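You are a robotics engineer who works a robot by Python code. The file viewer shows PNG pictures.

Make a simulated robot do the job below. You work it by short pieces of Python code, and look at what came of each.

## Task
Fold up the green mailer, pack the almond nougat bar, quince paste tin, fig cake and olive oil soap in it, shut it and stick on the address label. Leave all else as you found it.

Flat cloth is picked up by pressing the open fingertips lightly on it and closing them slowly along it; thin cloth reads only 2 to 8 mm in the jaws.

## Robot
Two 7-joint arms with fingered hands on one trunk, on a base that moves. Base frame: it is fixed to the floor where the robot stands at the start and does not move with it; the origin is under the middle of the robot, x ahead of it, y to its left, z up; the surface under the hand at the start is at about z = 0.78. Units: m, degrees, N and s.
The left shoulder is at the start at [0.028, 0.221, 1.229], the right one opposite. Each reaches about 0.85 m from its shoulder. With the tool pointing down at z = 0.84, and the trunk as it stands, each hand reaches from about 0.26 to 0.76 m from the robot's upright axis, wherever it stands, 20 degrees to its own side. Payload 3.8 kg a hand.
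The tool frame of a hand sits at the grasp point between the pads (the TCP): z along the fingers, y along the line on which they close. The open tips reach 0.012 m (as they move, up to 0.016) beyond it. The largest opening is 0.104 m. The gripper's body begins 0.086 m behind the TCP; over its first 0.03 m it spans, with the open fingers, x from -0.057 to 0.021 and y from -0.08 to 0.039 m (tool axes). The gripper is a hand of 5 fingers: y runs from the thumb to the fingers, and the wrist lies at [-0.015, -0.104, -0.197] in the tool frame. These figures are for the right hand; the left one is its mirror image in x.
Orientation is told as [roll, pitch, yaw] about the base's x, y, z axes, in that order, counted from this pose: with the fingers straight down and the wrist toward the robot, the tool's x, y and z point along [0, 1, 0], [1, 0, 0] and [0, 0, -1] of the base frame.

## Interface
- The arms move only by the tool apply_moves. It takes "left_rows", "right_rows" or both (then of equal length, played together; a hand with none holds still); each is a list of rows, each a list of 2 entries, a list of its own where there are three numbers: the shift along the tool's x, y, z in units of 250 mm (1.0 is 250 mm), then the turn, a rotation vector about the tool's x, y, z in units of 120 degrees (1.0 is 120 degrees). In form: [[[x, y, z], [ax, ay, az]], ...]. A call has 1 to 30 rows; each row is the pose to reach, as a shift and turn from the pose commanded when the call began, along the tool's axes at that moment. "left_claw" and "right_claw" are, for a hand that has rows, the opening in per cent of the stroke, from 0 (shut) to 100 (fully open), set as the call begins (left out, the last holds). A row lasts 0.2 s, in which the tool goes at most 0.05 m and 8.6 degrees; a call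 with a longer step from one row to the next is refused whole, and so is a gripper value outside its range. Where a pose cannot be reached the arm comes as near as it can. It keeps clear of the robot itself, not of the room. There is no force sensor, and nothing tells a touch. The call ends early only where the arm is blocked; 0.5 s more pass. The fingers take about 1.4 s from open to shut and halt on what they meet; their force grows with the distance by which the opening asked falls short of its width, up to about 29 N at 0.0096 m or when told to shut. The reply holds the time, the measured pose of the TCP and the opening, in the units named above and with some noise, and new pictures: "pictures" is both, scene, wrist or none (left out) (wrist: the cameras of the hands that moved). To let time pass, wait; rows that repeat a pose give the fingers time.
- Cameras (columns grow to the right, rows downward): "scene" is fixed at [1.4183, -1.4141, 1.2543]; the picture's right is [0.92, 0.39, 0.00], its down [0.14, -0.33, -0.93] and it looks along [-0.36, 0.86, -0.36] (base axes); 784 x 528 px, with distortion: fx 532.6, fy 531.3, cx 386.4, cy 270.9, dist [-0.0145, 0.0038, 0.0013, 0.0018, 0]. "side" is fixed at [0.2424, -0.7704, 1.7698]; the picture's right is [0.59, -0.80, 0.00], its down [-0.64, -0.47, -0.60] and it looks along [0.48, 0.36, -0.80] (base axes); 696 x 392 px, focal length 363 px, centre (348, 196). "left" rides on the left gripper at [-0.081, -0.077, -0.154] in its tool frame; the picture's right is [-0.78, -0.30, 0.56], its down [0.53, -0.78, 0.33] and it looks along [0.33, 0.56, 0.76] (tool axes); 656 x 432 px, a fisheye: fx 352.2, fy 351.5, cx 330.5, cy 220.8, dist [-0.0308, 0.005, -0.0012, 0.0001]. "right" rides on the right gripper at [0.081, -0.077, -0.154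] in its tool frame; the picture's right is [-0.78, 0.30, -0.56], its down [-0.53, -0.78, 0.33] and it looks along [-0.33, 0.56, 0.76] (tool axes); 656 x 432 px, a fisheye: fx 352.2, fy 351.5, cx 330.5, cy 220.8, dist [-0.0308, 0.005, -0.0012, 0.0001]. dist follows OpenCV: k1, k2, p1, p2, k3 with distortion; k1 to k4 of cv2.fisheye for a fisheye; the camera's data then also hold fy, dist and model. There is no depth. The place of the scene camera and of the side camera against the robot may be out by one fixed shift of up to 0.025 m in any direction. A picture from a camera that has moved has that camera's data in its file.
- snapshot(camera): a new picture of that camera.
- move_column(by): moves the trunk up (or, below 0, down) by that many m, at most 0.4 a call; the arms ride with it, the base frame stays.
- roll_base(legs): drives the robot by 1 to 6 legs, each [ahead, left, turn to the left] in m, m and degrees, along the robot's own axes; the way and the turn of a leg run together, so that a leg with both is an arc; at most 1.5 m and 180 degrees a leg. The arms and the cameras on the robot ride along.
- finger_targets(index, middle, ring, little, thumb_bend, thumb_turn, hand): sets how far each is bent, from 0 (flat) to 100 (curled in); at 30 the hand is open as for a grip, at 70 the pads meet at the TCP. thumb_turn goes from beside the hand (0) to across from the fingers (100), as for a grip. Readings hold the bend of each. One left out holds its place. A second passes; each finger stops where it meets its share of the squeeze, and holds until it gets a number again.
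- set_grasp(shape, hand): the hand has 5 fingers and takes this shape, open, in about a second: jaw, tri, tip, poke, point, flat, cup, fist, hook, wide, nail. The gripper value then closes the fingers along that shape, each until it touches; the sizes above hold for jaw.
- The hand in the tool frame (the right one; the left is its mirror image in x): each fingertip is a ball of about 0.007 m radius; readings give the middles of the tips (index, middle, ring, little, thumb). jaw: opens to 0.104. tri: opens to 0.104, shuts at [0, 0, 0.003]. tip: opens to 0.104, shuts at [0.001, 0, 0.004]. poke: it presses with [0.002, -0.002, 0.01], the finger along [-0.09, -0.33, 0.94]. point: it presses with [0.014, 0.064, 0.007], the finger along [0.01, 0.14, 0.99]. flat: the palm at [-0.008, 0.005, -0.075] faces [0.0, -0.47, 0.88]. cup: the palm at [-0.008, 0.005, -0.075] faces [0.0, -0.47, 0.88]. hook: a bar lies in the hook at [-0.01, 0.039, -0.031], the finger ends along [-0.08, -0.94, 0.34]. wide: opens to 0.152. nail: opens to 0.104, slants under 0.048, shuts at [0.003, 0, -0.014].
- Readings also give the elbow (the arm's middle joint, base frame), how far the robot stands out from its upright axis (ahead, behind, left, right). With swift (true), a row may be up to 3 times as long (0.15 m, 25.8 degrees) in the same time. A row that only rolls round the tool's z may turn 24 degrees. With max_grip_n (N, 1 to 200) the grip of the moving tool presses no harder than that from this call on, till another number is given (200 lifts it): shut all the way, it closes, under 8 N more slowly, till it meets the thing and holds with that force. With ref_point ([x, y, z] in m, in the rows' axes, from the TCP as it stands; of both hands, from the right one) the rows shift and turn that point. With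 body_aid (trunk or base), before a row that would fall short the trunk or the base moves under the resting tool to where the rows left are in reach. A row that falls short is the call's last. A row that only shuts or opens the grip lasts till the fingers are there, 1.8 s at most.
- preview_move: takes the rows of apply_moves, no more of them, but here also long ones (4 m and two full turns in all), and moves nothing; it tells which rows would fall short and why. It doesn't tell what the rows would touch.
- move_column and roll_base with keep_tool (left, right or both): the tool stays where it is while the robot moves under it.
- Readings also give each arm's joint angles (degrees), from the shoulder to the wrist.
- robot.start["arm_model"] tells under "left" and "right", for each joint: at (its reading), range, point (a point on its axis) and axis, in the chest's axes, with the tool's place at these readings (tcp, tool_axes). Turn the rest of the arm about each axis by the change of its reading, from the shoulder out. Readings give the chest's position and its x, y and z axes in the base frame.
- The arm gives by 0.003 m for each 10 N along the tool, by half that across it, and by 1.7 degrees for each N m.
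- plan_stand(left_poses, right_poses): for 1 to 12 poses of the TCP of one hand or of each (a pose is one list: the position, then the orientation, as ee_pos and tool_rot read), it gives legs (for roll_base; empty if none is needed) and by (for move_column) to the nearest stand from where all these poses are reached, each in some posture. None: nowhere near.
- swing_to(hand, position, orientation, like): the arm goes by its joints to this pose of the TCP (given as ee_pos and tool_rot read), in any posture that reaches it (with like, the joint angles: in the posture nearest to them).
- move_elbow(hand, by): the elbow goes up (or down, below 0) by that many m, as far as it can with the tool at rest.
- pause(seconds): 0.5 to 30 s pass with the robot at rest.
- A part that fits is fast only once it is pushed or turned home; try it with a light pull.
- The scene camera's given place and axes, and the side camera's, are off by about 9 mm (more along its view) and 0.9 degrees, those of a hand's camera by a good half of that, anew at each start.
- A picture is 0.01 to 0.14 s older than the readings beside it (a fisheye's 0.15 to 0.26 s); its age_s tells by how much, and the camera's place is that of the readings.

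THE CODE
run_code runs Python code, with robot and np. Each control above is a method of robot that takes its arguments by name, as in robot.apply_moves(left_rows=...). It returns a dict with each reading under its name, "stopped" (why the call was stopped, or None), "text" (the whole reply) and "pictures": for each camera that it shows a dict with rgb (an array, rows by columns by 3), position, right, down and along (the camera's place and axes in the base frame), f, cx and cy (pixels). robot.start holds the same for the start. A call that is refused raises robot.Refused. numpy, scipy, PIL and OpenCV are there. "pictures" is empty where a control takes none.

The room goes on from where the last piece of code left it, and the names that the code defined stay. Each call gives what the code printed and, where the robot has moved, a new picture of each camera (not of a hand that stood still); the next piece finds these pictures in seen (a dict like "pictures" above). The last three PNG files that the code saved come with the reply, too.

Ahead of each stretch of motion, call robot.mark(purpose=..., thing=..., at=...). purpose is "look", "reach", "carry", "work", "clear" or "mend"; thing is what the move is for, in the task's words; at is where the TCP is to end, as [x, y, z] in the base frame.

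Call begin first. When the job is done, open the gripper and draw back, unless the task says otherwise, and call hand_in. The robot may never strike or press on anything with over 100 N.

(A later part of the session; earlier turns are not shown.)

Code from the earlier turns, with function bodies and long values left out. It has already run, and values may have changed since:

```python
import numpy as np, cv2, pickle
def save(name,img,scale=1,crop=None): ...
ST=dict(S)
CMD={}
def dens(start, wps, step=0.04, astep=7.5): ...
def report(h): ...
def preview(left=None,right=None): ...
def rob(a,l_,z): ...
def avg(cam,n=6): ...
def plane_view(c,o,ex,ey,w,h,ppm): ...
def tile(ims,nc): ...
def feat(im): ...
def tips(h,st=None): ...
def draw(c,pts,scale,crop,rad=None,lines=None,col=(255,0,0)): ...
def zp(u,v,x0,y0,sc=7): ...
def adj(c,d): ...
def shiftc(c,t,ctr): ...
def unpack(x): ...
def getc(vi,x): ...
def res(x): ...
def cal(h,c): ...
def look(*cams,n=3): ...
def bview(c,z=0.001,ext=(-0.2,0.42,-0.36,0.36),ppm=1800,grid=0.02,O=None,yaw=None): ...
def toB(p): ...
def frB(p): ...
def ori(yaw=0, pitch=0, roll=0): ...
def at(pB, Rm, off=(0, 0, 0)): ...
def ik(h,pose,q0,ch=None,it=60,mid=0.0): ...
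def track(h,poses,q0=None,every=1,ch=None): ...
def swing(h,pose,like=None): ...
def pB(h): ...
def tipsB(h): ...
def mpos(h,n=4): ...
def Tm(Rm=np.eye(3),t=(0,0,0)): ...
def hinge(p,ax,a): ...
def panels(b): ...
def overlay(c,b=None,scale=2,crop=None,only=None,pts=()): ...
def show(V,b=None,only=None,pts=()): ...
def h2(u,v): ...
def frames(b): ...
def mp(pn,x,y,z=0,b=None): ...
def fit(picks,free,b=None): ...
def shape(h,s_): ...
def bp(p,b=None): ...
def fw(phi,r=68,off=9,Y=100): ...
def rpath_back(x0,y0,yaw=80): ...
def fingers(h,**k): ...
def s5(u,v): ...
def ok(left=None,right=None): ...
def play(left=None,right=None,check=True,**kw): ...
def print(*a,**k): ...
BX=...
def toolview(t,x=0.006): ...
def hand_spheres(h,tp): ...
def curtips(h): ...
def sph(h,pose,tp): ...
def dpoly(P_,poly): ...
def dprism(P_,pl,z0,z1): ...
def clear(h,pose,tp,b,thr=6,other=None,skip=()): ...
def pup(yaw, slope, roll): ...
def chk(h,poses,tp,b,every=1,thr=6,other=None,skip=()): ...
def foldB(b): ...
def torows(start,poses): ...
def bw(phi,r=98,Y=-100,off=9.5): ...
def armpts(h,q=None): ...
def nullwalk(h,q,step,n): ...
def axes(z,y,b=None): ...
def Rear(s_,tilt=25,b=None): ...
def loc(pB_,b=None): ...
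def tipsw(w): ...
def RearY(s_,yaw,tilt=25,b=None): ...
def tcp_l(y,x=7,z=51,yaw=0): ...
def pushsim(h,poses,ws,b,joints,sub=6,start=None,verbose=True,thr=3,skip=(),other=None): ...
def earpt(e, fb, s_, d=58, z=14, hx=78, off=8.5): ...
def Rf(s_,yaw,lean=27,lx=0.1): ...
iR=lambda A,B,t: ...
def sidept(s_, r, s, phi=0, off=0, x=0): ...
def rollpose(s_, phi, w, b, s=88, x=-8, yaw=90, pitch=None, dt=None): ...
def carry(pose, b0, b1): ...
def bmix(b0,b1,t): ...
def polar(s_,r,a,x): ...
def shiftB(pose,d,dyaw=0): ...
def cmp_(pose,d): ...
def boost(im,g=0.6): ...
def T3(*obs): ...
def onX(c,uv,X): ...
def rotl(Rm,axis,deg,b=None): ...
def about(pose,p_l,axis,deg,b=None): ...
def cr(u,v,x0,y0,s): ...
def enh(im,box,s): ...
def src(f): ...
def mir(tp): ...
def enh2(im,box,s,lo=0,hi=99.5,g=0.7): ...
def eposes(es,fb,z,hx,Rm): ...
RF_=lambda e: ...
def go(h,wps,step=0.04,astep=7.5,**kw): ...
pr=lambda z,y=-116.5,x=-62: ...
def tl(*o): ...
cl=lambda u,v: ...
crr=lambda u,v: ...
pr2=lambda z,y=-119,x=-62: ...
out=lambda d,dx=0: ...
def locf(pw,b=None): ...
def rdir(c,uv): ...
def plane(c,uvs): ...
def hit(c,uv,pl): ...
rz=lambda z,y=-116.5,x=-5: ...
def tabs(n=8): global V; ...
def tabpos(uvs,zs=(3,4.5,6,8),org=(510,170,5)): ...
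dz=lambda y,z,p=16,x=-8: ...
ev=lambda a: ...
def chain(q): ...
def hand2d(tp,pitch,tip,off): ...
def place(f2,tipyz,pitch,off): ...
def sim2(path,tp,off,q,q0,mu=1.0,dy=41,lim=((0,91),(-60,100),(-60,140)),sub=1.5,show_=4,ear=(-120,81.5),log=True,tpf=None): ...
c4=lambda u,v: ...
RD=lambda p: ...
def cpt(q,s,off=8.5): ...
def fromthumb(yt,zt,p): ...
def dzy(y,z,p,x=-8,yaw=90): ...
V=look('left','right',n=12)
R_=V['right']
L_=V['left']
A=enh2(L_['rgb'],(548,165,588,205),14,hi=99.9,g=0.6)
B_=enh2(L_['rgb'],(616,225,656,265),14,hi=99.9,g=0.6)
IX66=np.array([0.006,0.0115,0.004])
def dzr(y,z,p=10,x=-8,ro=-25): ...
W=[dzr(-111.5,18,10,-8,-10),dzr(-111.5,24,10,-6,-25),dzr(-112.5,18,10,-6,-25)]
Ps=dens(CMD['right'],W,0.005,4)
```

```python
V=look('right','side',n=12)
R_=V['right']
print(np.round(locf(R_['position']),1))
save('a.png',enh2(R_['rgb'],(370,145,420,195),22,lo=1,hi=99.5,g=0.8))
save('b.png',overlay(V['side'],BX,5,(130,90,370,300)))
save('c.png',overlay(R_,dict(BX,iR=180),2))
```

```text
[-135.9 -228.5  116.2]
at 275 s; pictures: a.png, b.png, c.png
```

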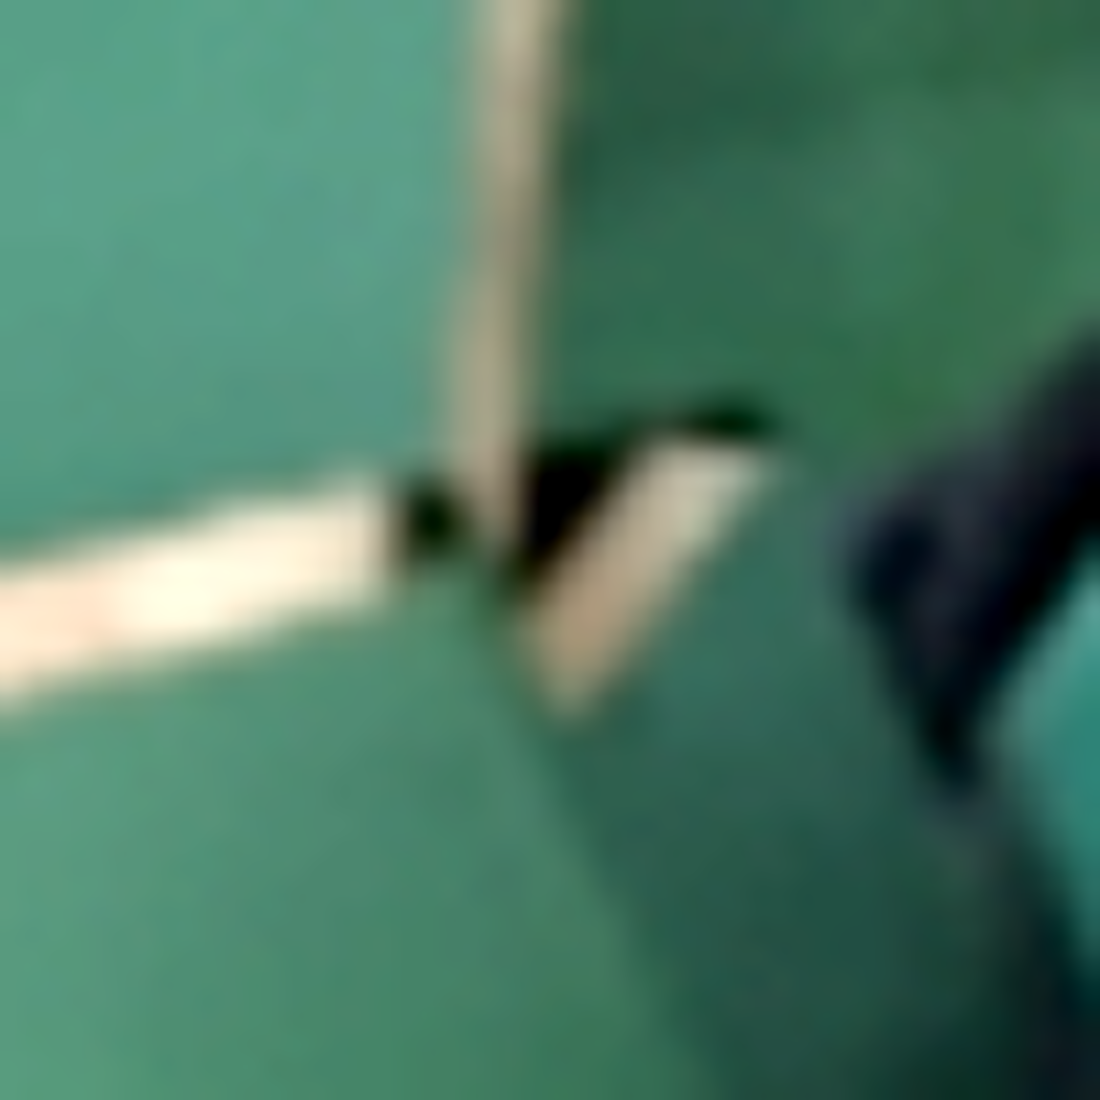

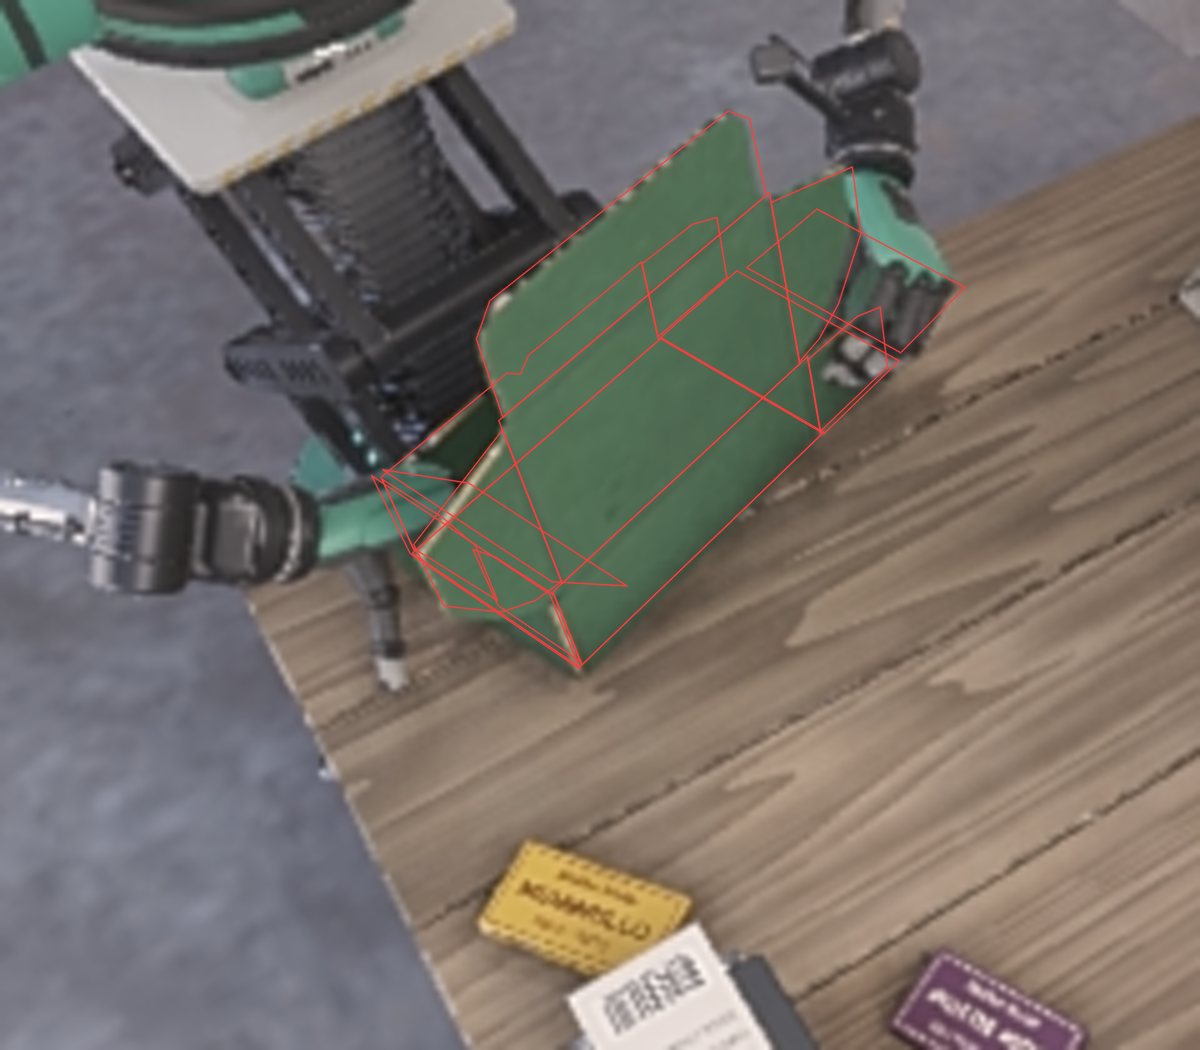

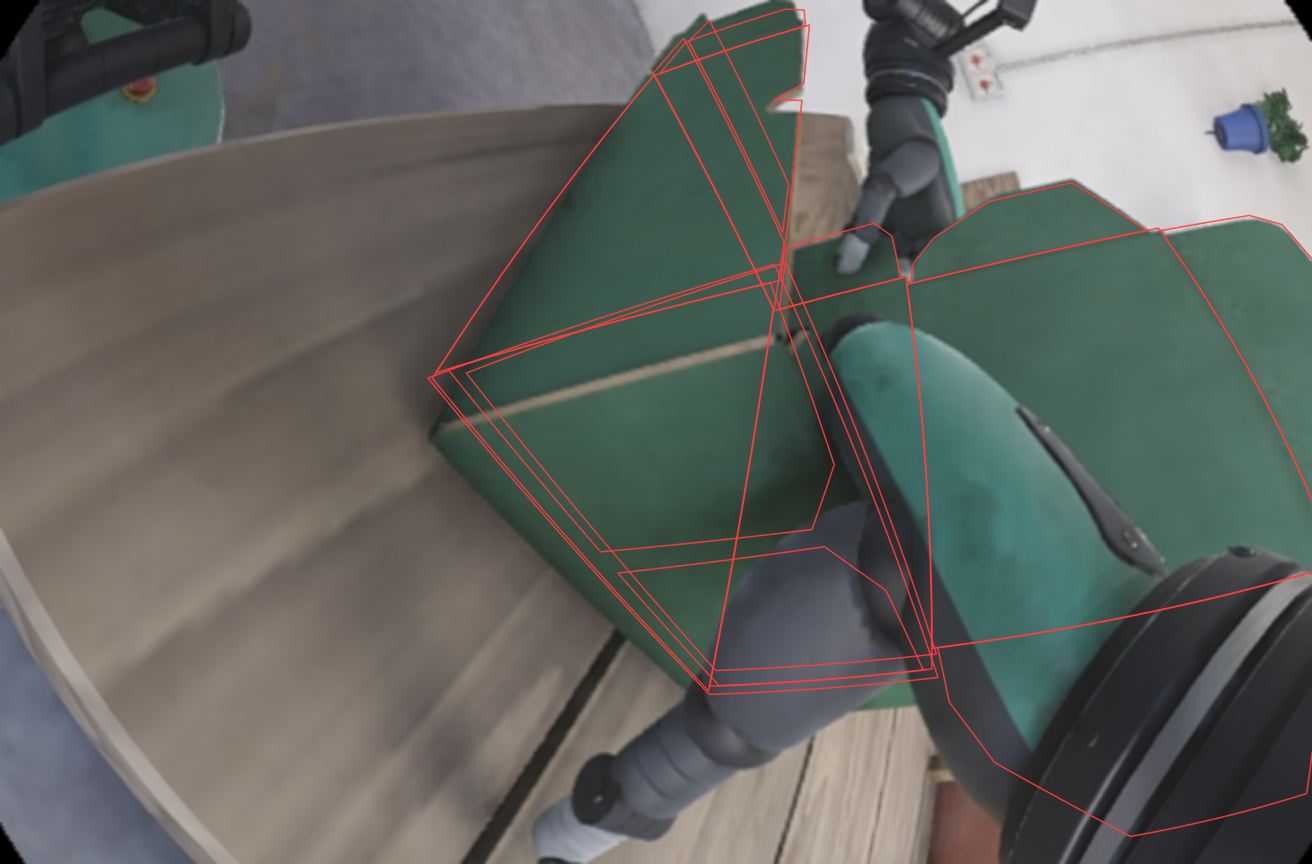

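```python
def prof():
    V=look('left','right',n=8)
    print(ST['right_bend'],[np.round(loc(t),1).tolist() for t in tipsB('right')]); report('right'); report('left')
    save('a.png',enh2(V['left']['rgb'],(510,170,656,380),5,hi=70))
    save('b.png',enh2(V['right']['rgb'],(365,135,435,205),14,lo=1,hi=99.5,g=0.8))
    return V
r=go('right',[dzr(-112.5,12,10,-6,-25)],0.003,astep=4)
V=prof()
```

```text
right t=275.5 pos [ 0.5654 -0.0449  0.7983] err mm [-0.5  2.7  3. ] ang 0.7 w 0.0763 q [32.0, 59.4, -28.8, 106.3, 103.3, -62.2, -91.2]
[65.0, 66.0, 66.0, 62.0, 0.0, 100.0] [[-8.8, -112.5, 15.2], [5.3, -113.3, 20.8], [20.3, -111.9, 32.4], [28.9, -107.3, 50.7], [-4.6, -203.2, 13.3]]
right t=275.5 pos [ 0.5654 -0.0449  0.7983] err mm [-0.5  2.7  3. ] ang 0.7 w 0.0763 q [32.0, 59.4, -28.8, 106.3, 103.3, -62.2, -91.2]
left t=275.5 pos [ 0.8346 -0.1198  0.8332] err mm [ 0.1 -0.4  2.6] ang 0.5 w 0.0002 q [41.3, 63.1, -54.7, 118.4, 30.4, -18.5, 85.0]
at 276 s; pictures: scene, side, a.png, b.png
```

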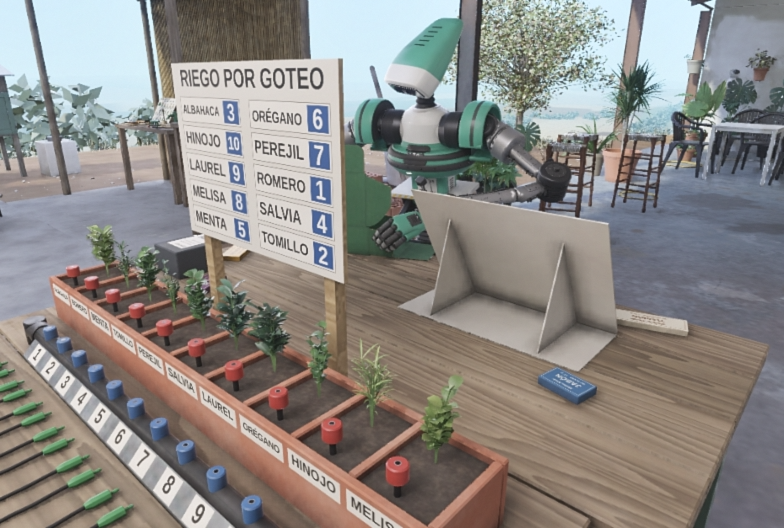

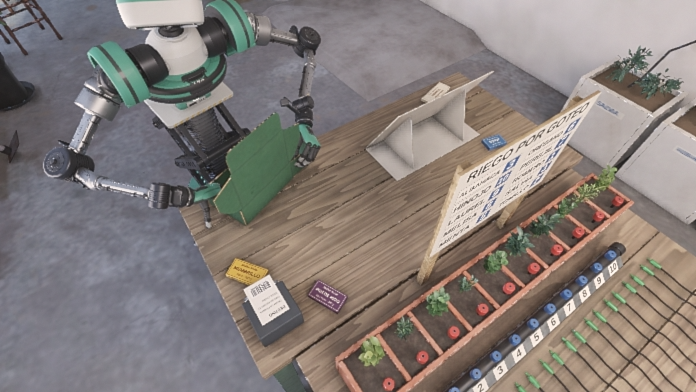

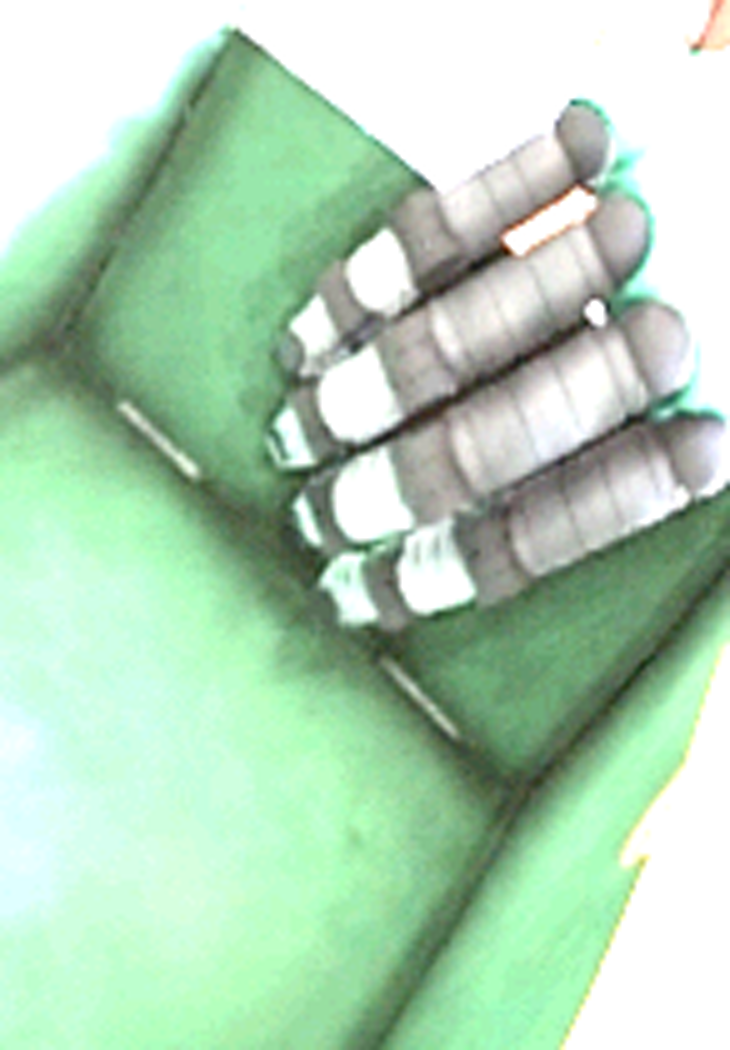

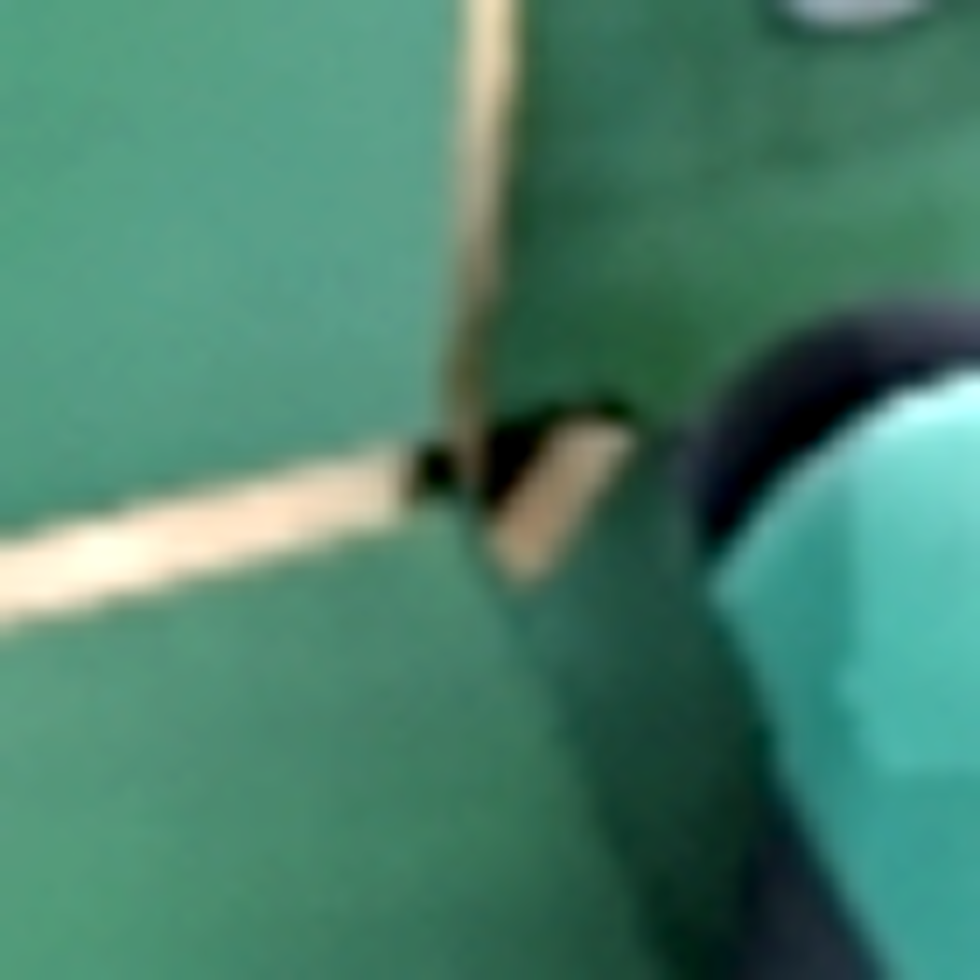

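```python
r=go('right',[dzr(-112.5,6,10,-6,-25)],0.003,astep=4)
V=prof()
```

```text
right t=276.4 pos [ 0.5671 -0.0456  0.7978] err mm [1.2 2.  8.5] ang 1.1 w 0.0754 q [32.3, 59.0, -29.1, 105.9, 102.9, -62.3, -91.0]
[68.0, 66.0, 66.0, 62.0, 0.0, 100.0] [[-7.8, -111.0, 15.4], [8.0, -110.5, 21.1], [21.1, -110.2, 31.8], [29.9, -105.6, 50.0], [-4.1, -201.6, 13.1]]
right t=276.4 pos [ 0.5671 -0.0456  0.7978] err mm [1.2 2.  8.5] ang 1.1 w 0.0754 q [32.3, 59.0, -29.1, 105.9, 102.9, -62.3, -91.0]
left t=276.4 pos [ 0.8349 -0.1191  0.8345] err mm [0.4 0.3 3.9] ang 0.5 w 0.0002 q [41.3, 63.0, -54.7, 118.3, 30.4, -18.5, 85.0]
at 276 s; pictures: scene, side, a.png, b.png
```

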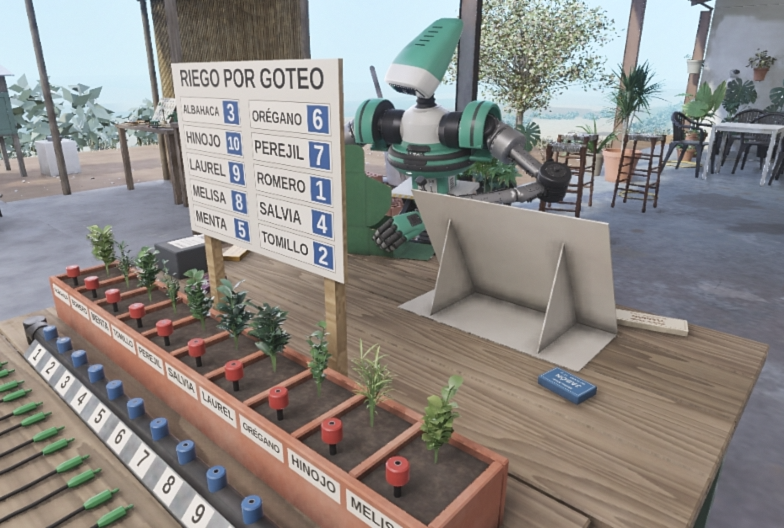

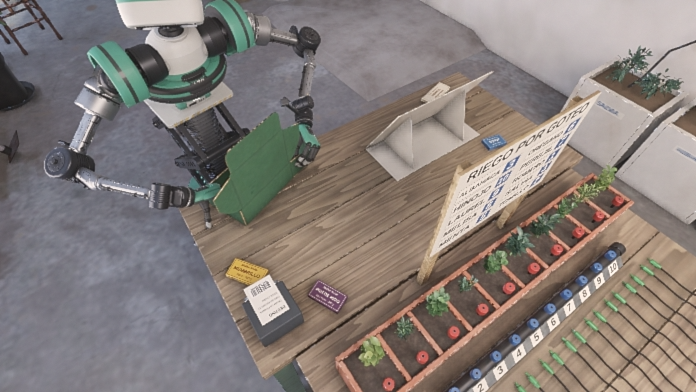

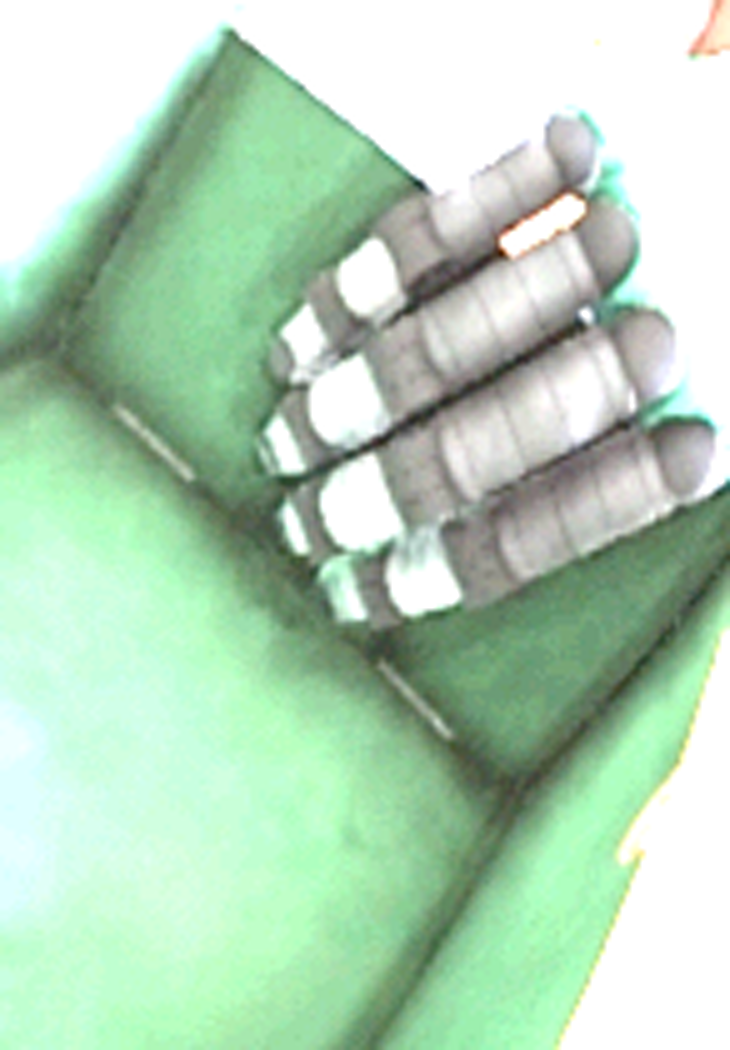

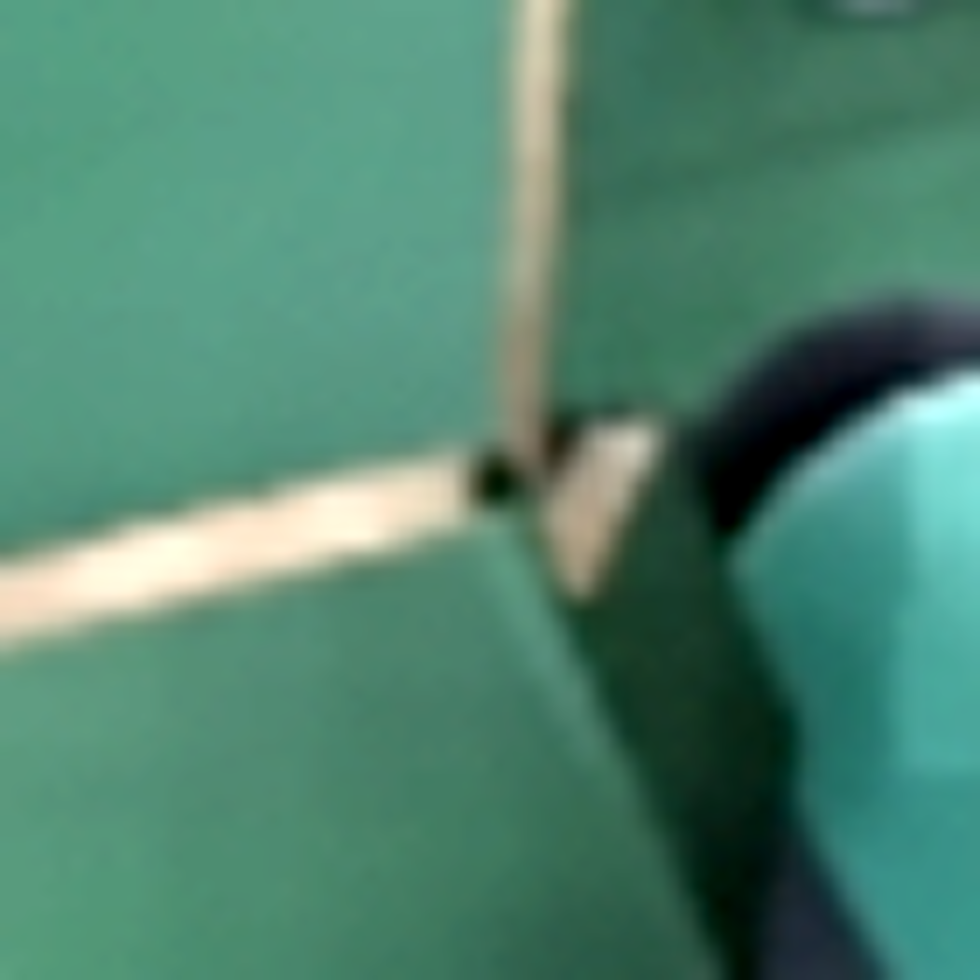

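```python
r=go('right',[dzr(-113,1,10,-6,-25)],0.003,astep=4)
V=prof()
```

```text
right t=277.3 pos [ 0.5668 -0.0464  0.796 ] err mm [ 1.4  1.2 11.7] ang 1.3 w 0.0787 q [32.4, 58.9, -29.3, 105.7, 102.7, -62.5, -90.7]
[65.0, 66.0, 66.0, 62.0, 0.0, 100.0] [[-6.7, -108.3, 13.2], [8.7, -110.9, 19.2], [22.0, -110.4, 29.8], [30.8, -105.8, 48.0], [-3.3, -201.9, 11.5]]
right t=277.3 pos [ 0.5668 -0.0464  0.796 ] err mm [ 1.4  1.2 11.7] ang 1.3 w 0.0787 q [32.4, 58.9, -29.3, 105.7, 102.7, -62.5, -90.7]
left t=277.3 pos [ 0.835  -0.1187  0.8346] err mm [0.5 0.7 4. ] ang 0.6 w 0.0002 q [41.3, 63.0, -54.7, 118.3, 30.3, -18.6, 85.0]
at 277 s; pictures: scene, right, side, a.png, b.png
```

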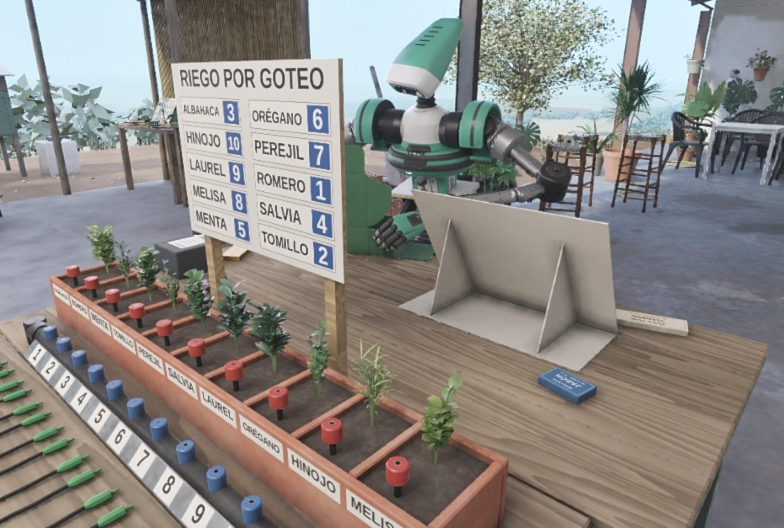

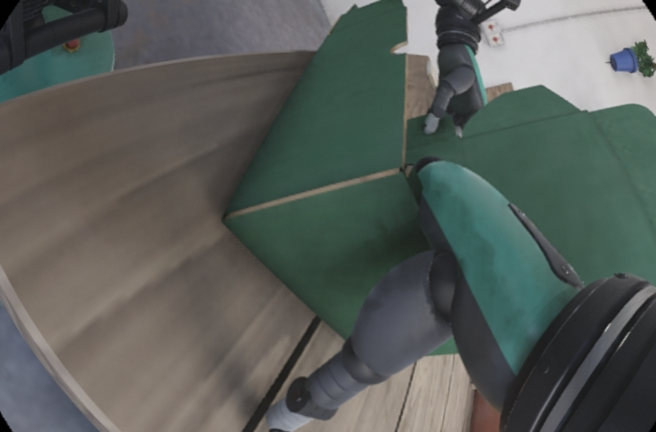

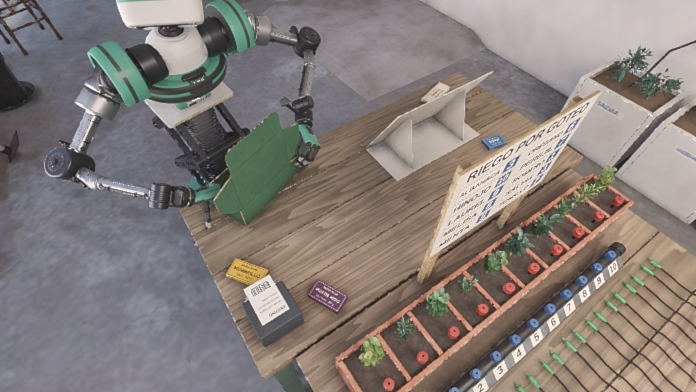

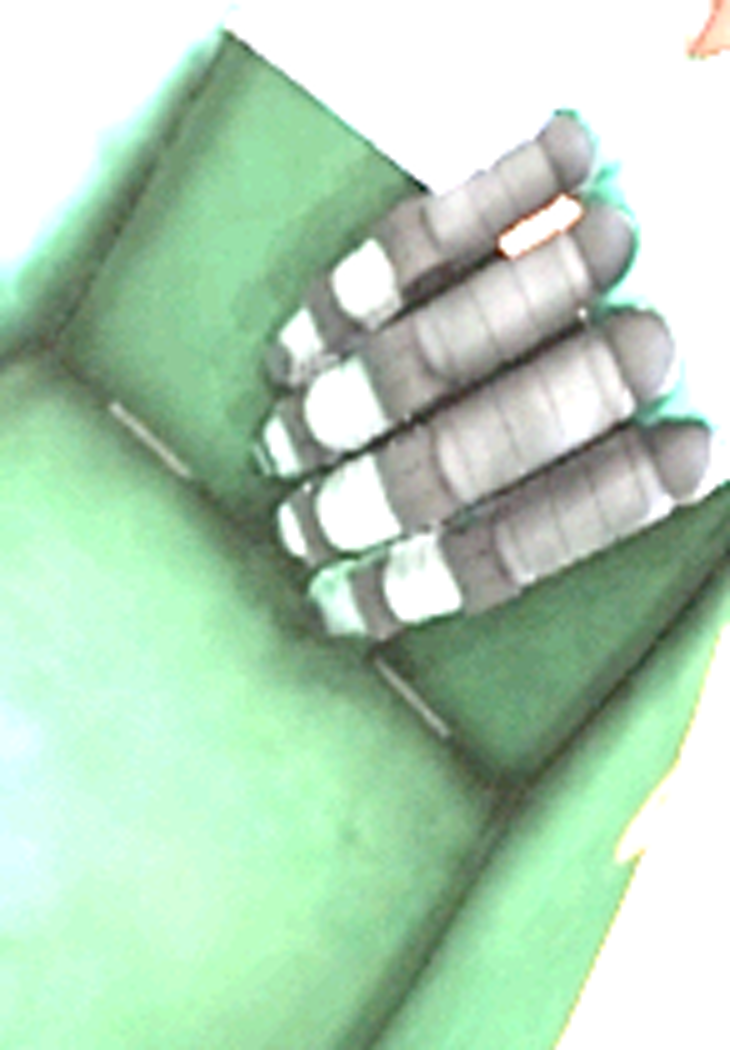

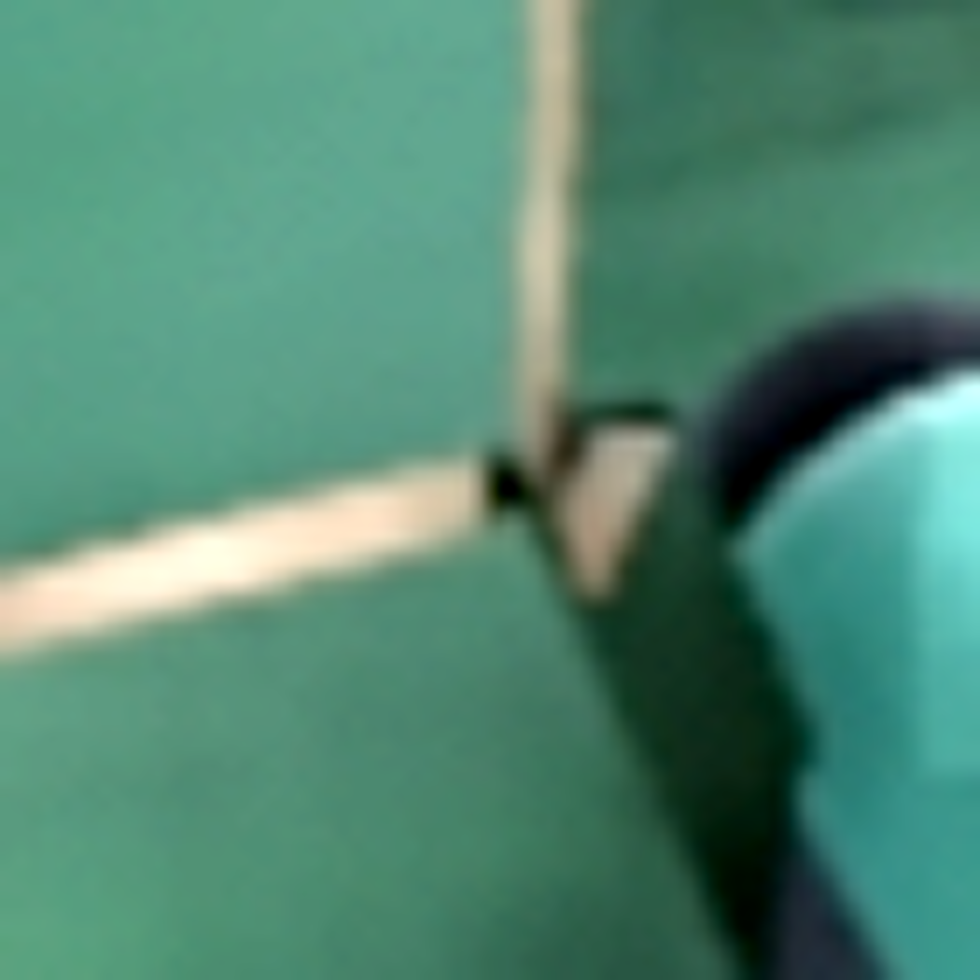

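```python
r=fingers('right',index=74,middle=74,ring=73)
V=prof()
```

```text
[76.0, 76.0, 75.0, 62.0, 0.0, 100.0] [[0.0055, -0.0054, -0.0044], [-0.0103, -0.0053, -0.006], [-0.0256, -0.0033, -0.0075], [-0.0431, 0.0198, -0.0117], [0.0016, -0.0779, -0.0077]]
[76.0, 76.0, 75.0, 62.0, 0.0, 100.0] [[-10.0, -124.2, 13.9], [3.7, -124.3, 21.7], [17.0, -122.5, 29.5], [29.8, -100.2, 43.7], [-2.4, -196.3, 7.7]]
right t=278.5 pos [ 0.5722 -0.0451  0.7919] err mm [6.8 2.5 7.6] ang 1.5 w 0.0576 q [32.9, 58.0, -30.0, 105.1, 102.7, -63.1, -91.0]
left t=278.5 pos [ 0.8304 -0.1169  0.8329] err mm [-4.1  2.5  2.3] ang 0.8 w 0.0002 q [41.2, 62.6, -54.7, 118.5, 30.2, -18.7, 85.0]
at 279 s; pictures: scene, right, left, side, a.png, b.png
```

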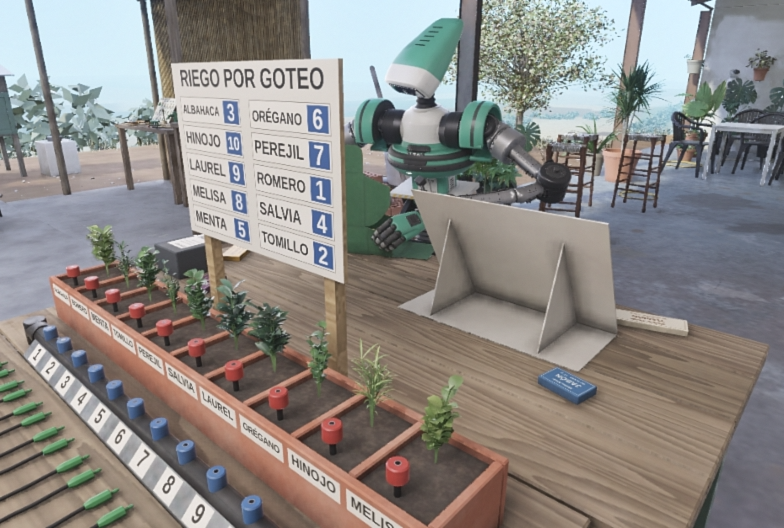

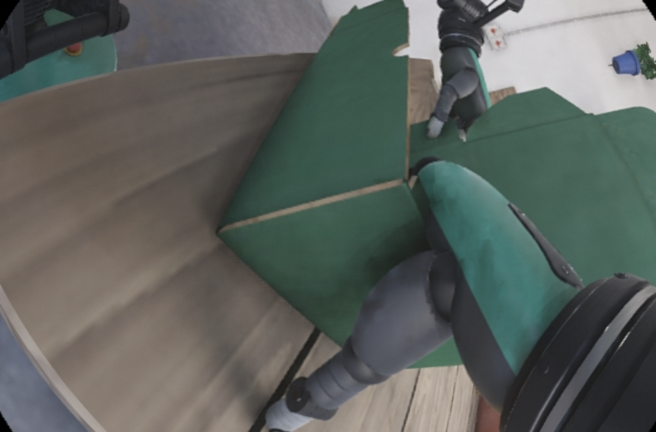

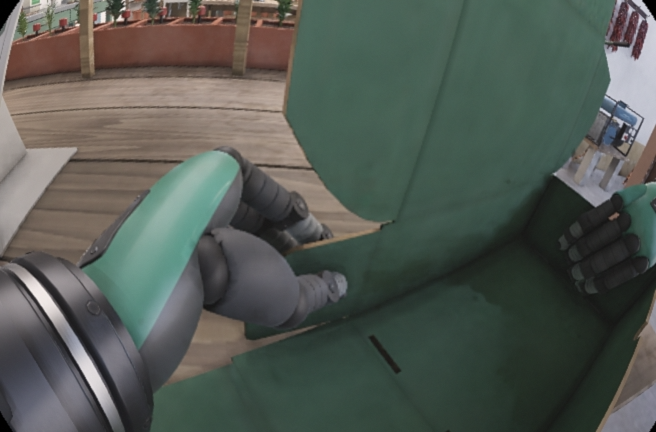

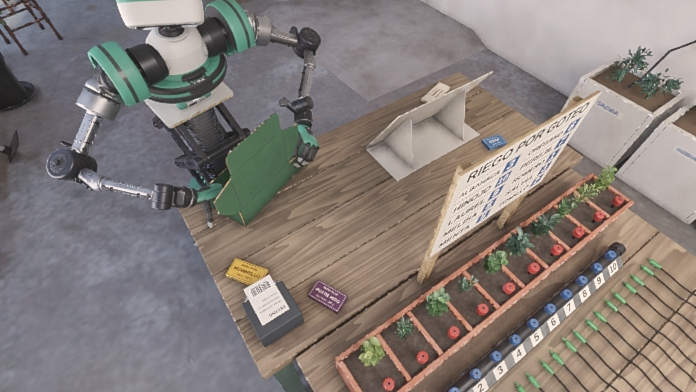

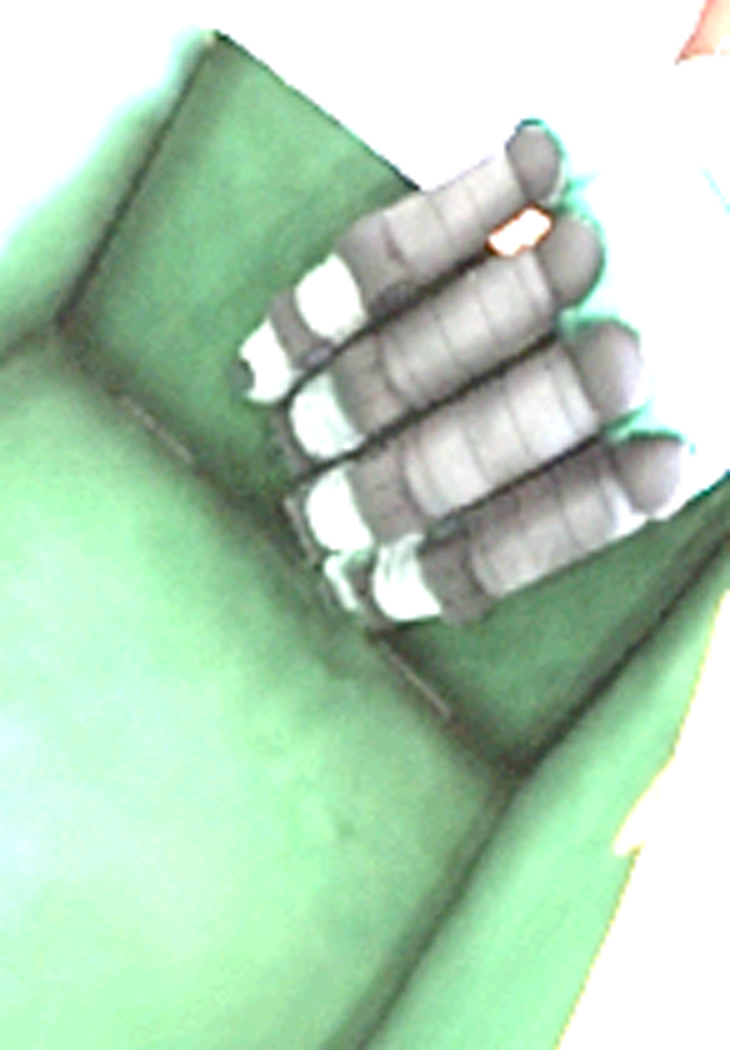

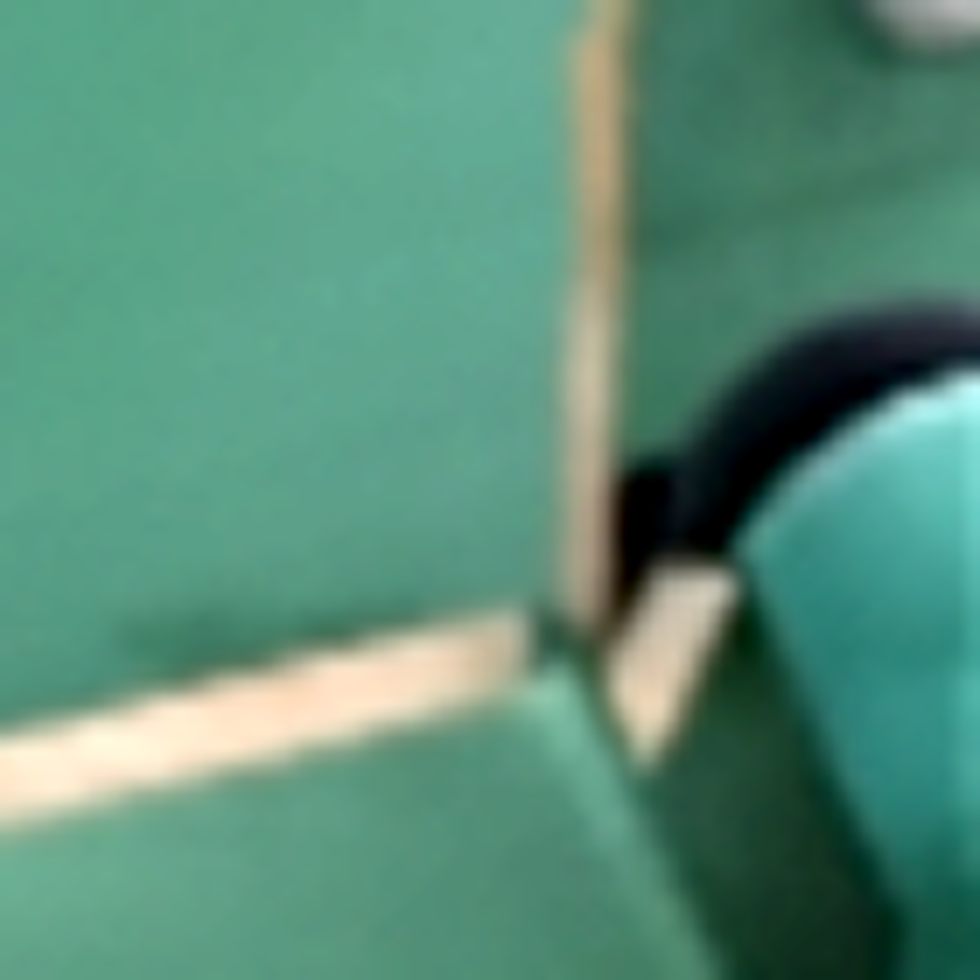

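```python
Vs=look('left','right',n=8)
r=fingers('right',index=60,middle=60,ring=60,little=58)
V=prof()
save('c.png',np.hstack([np.array(enh2(x['left']['rgb'],(520,230,625,340),6,hi=60)) for x in (Vs,V)]))
```

```text
[71.0, 62.0, 62.0, 57.0, 0.0, 95.0] [[0.0105, 0.0049, 0.0008], [-0.0105, 0.0172, 0.0039], [-0.0241, 0.0178, 0.0004], [-0.0432, 0.0258, -0.0123], [0.0017, -0.0783, -0.0066]]
[71.0, 62.0, 62.0, 57.0, 0.0, 95.0] [[-9.4, -119.5, 11.6], [10.2, -107.0, 19.5], [20.9, -107.0, 28.5], [32.4, -101.1, 49.1], [0.3, -202.9, 10.5]]
right t=279.8 pos [ 0.5659 -0.049   0.7951] err mm [ 0.5 -1.4 10.8] ang 1.5 w 0.0688 q [31.9, 59.1, -29.0, 106.2, 102.1, -61.1, -91.1]
left t=279.8 pos [ 0.8305 -0.1166  0.833 ] err mm [-4.   2.8  2.4] ang 0.7 w 0.0002 q [41.3, 62.7, -54.8, 118.4, 30.4, -18.6, 85.0]
at 280 s; pictures: scene, right, side, a.png, b.png, c.png
```

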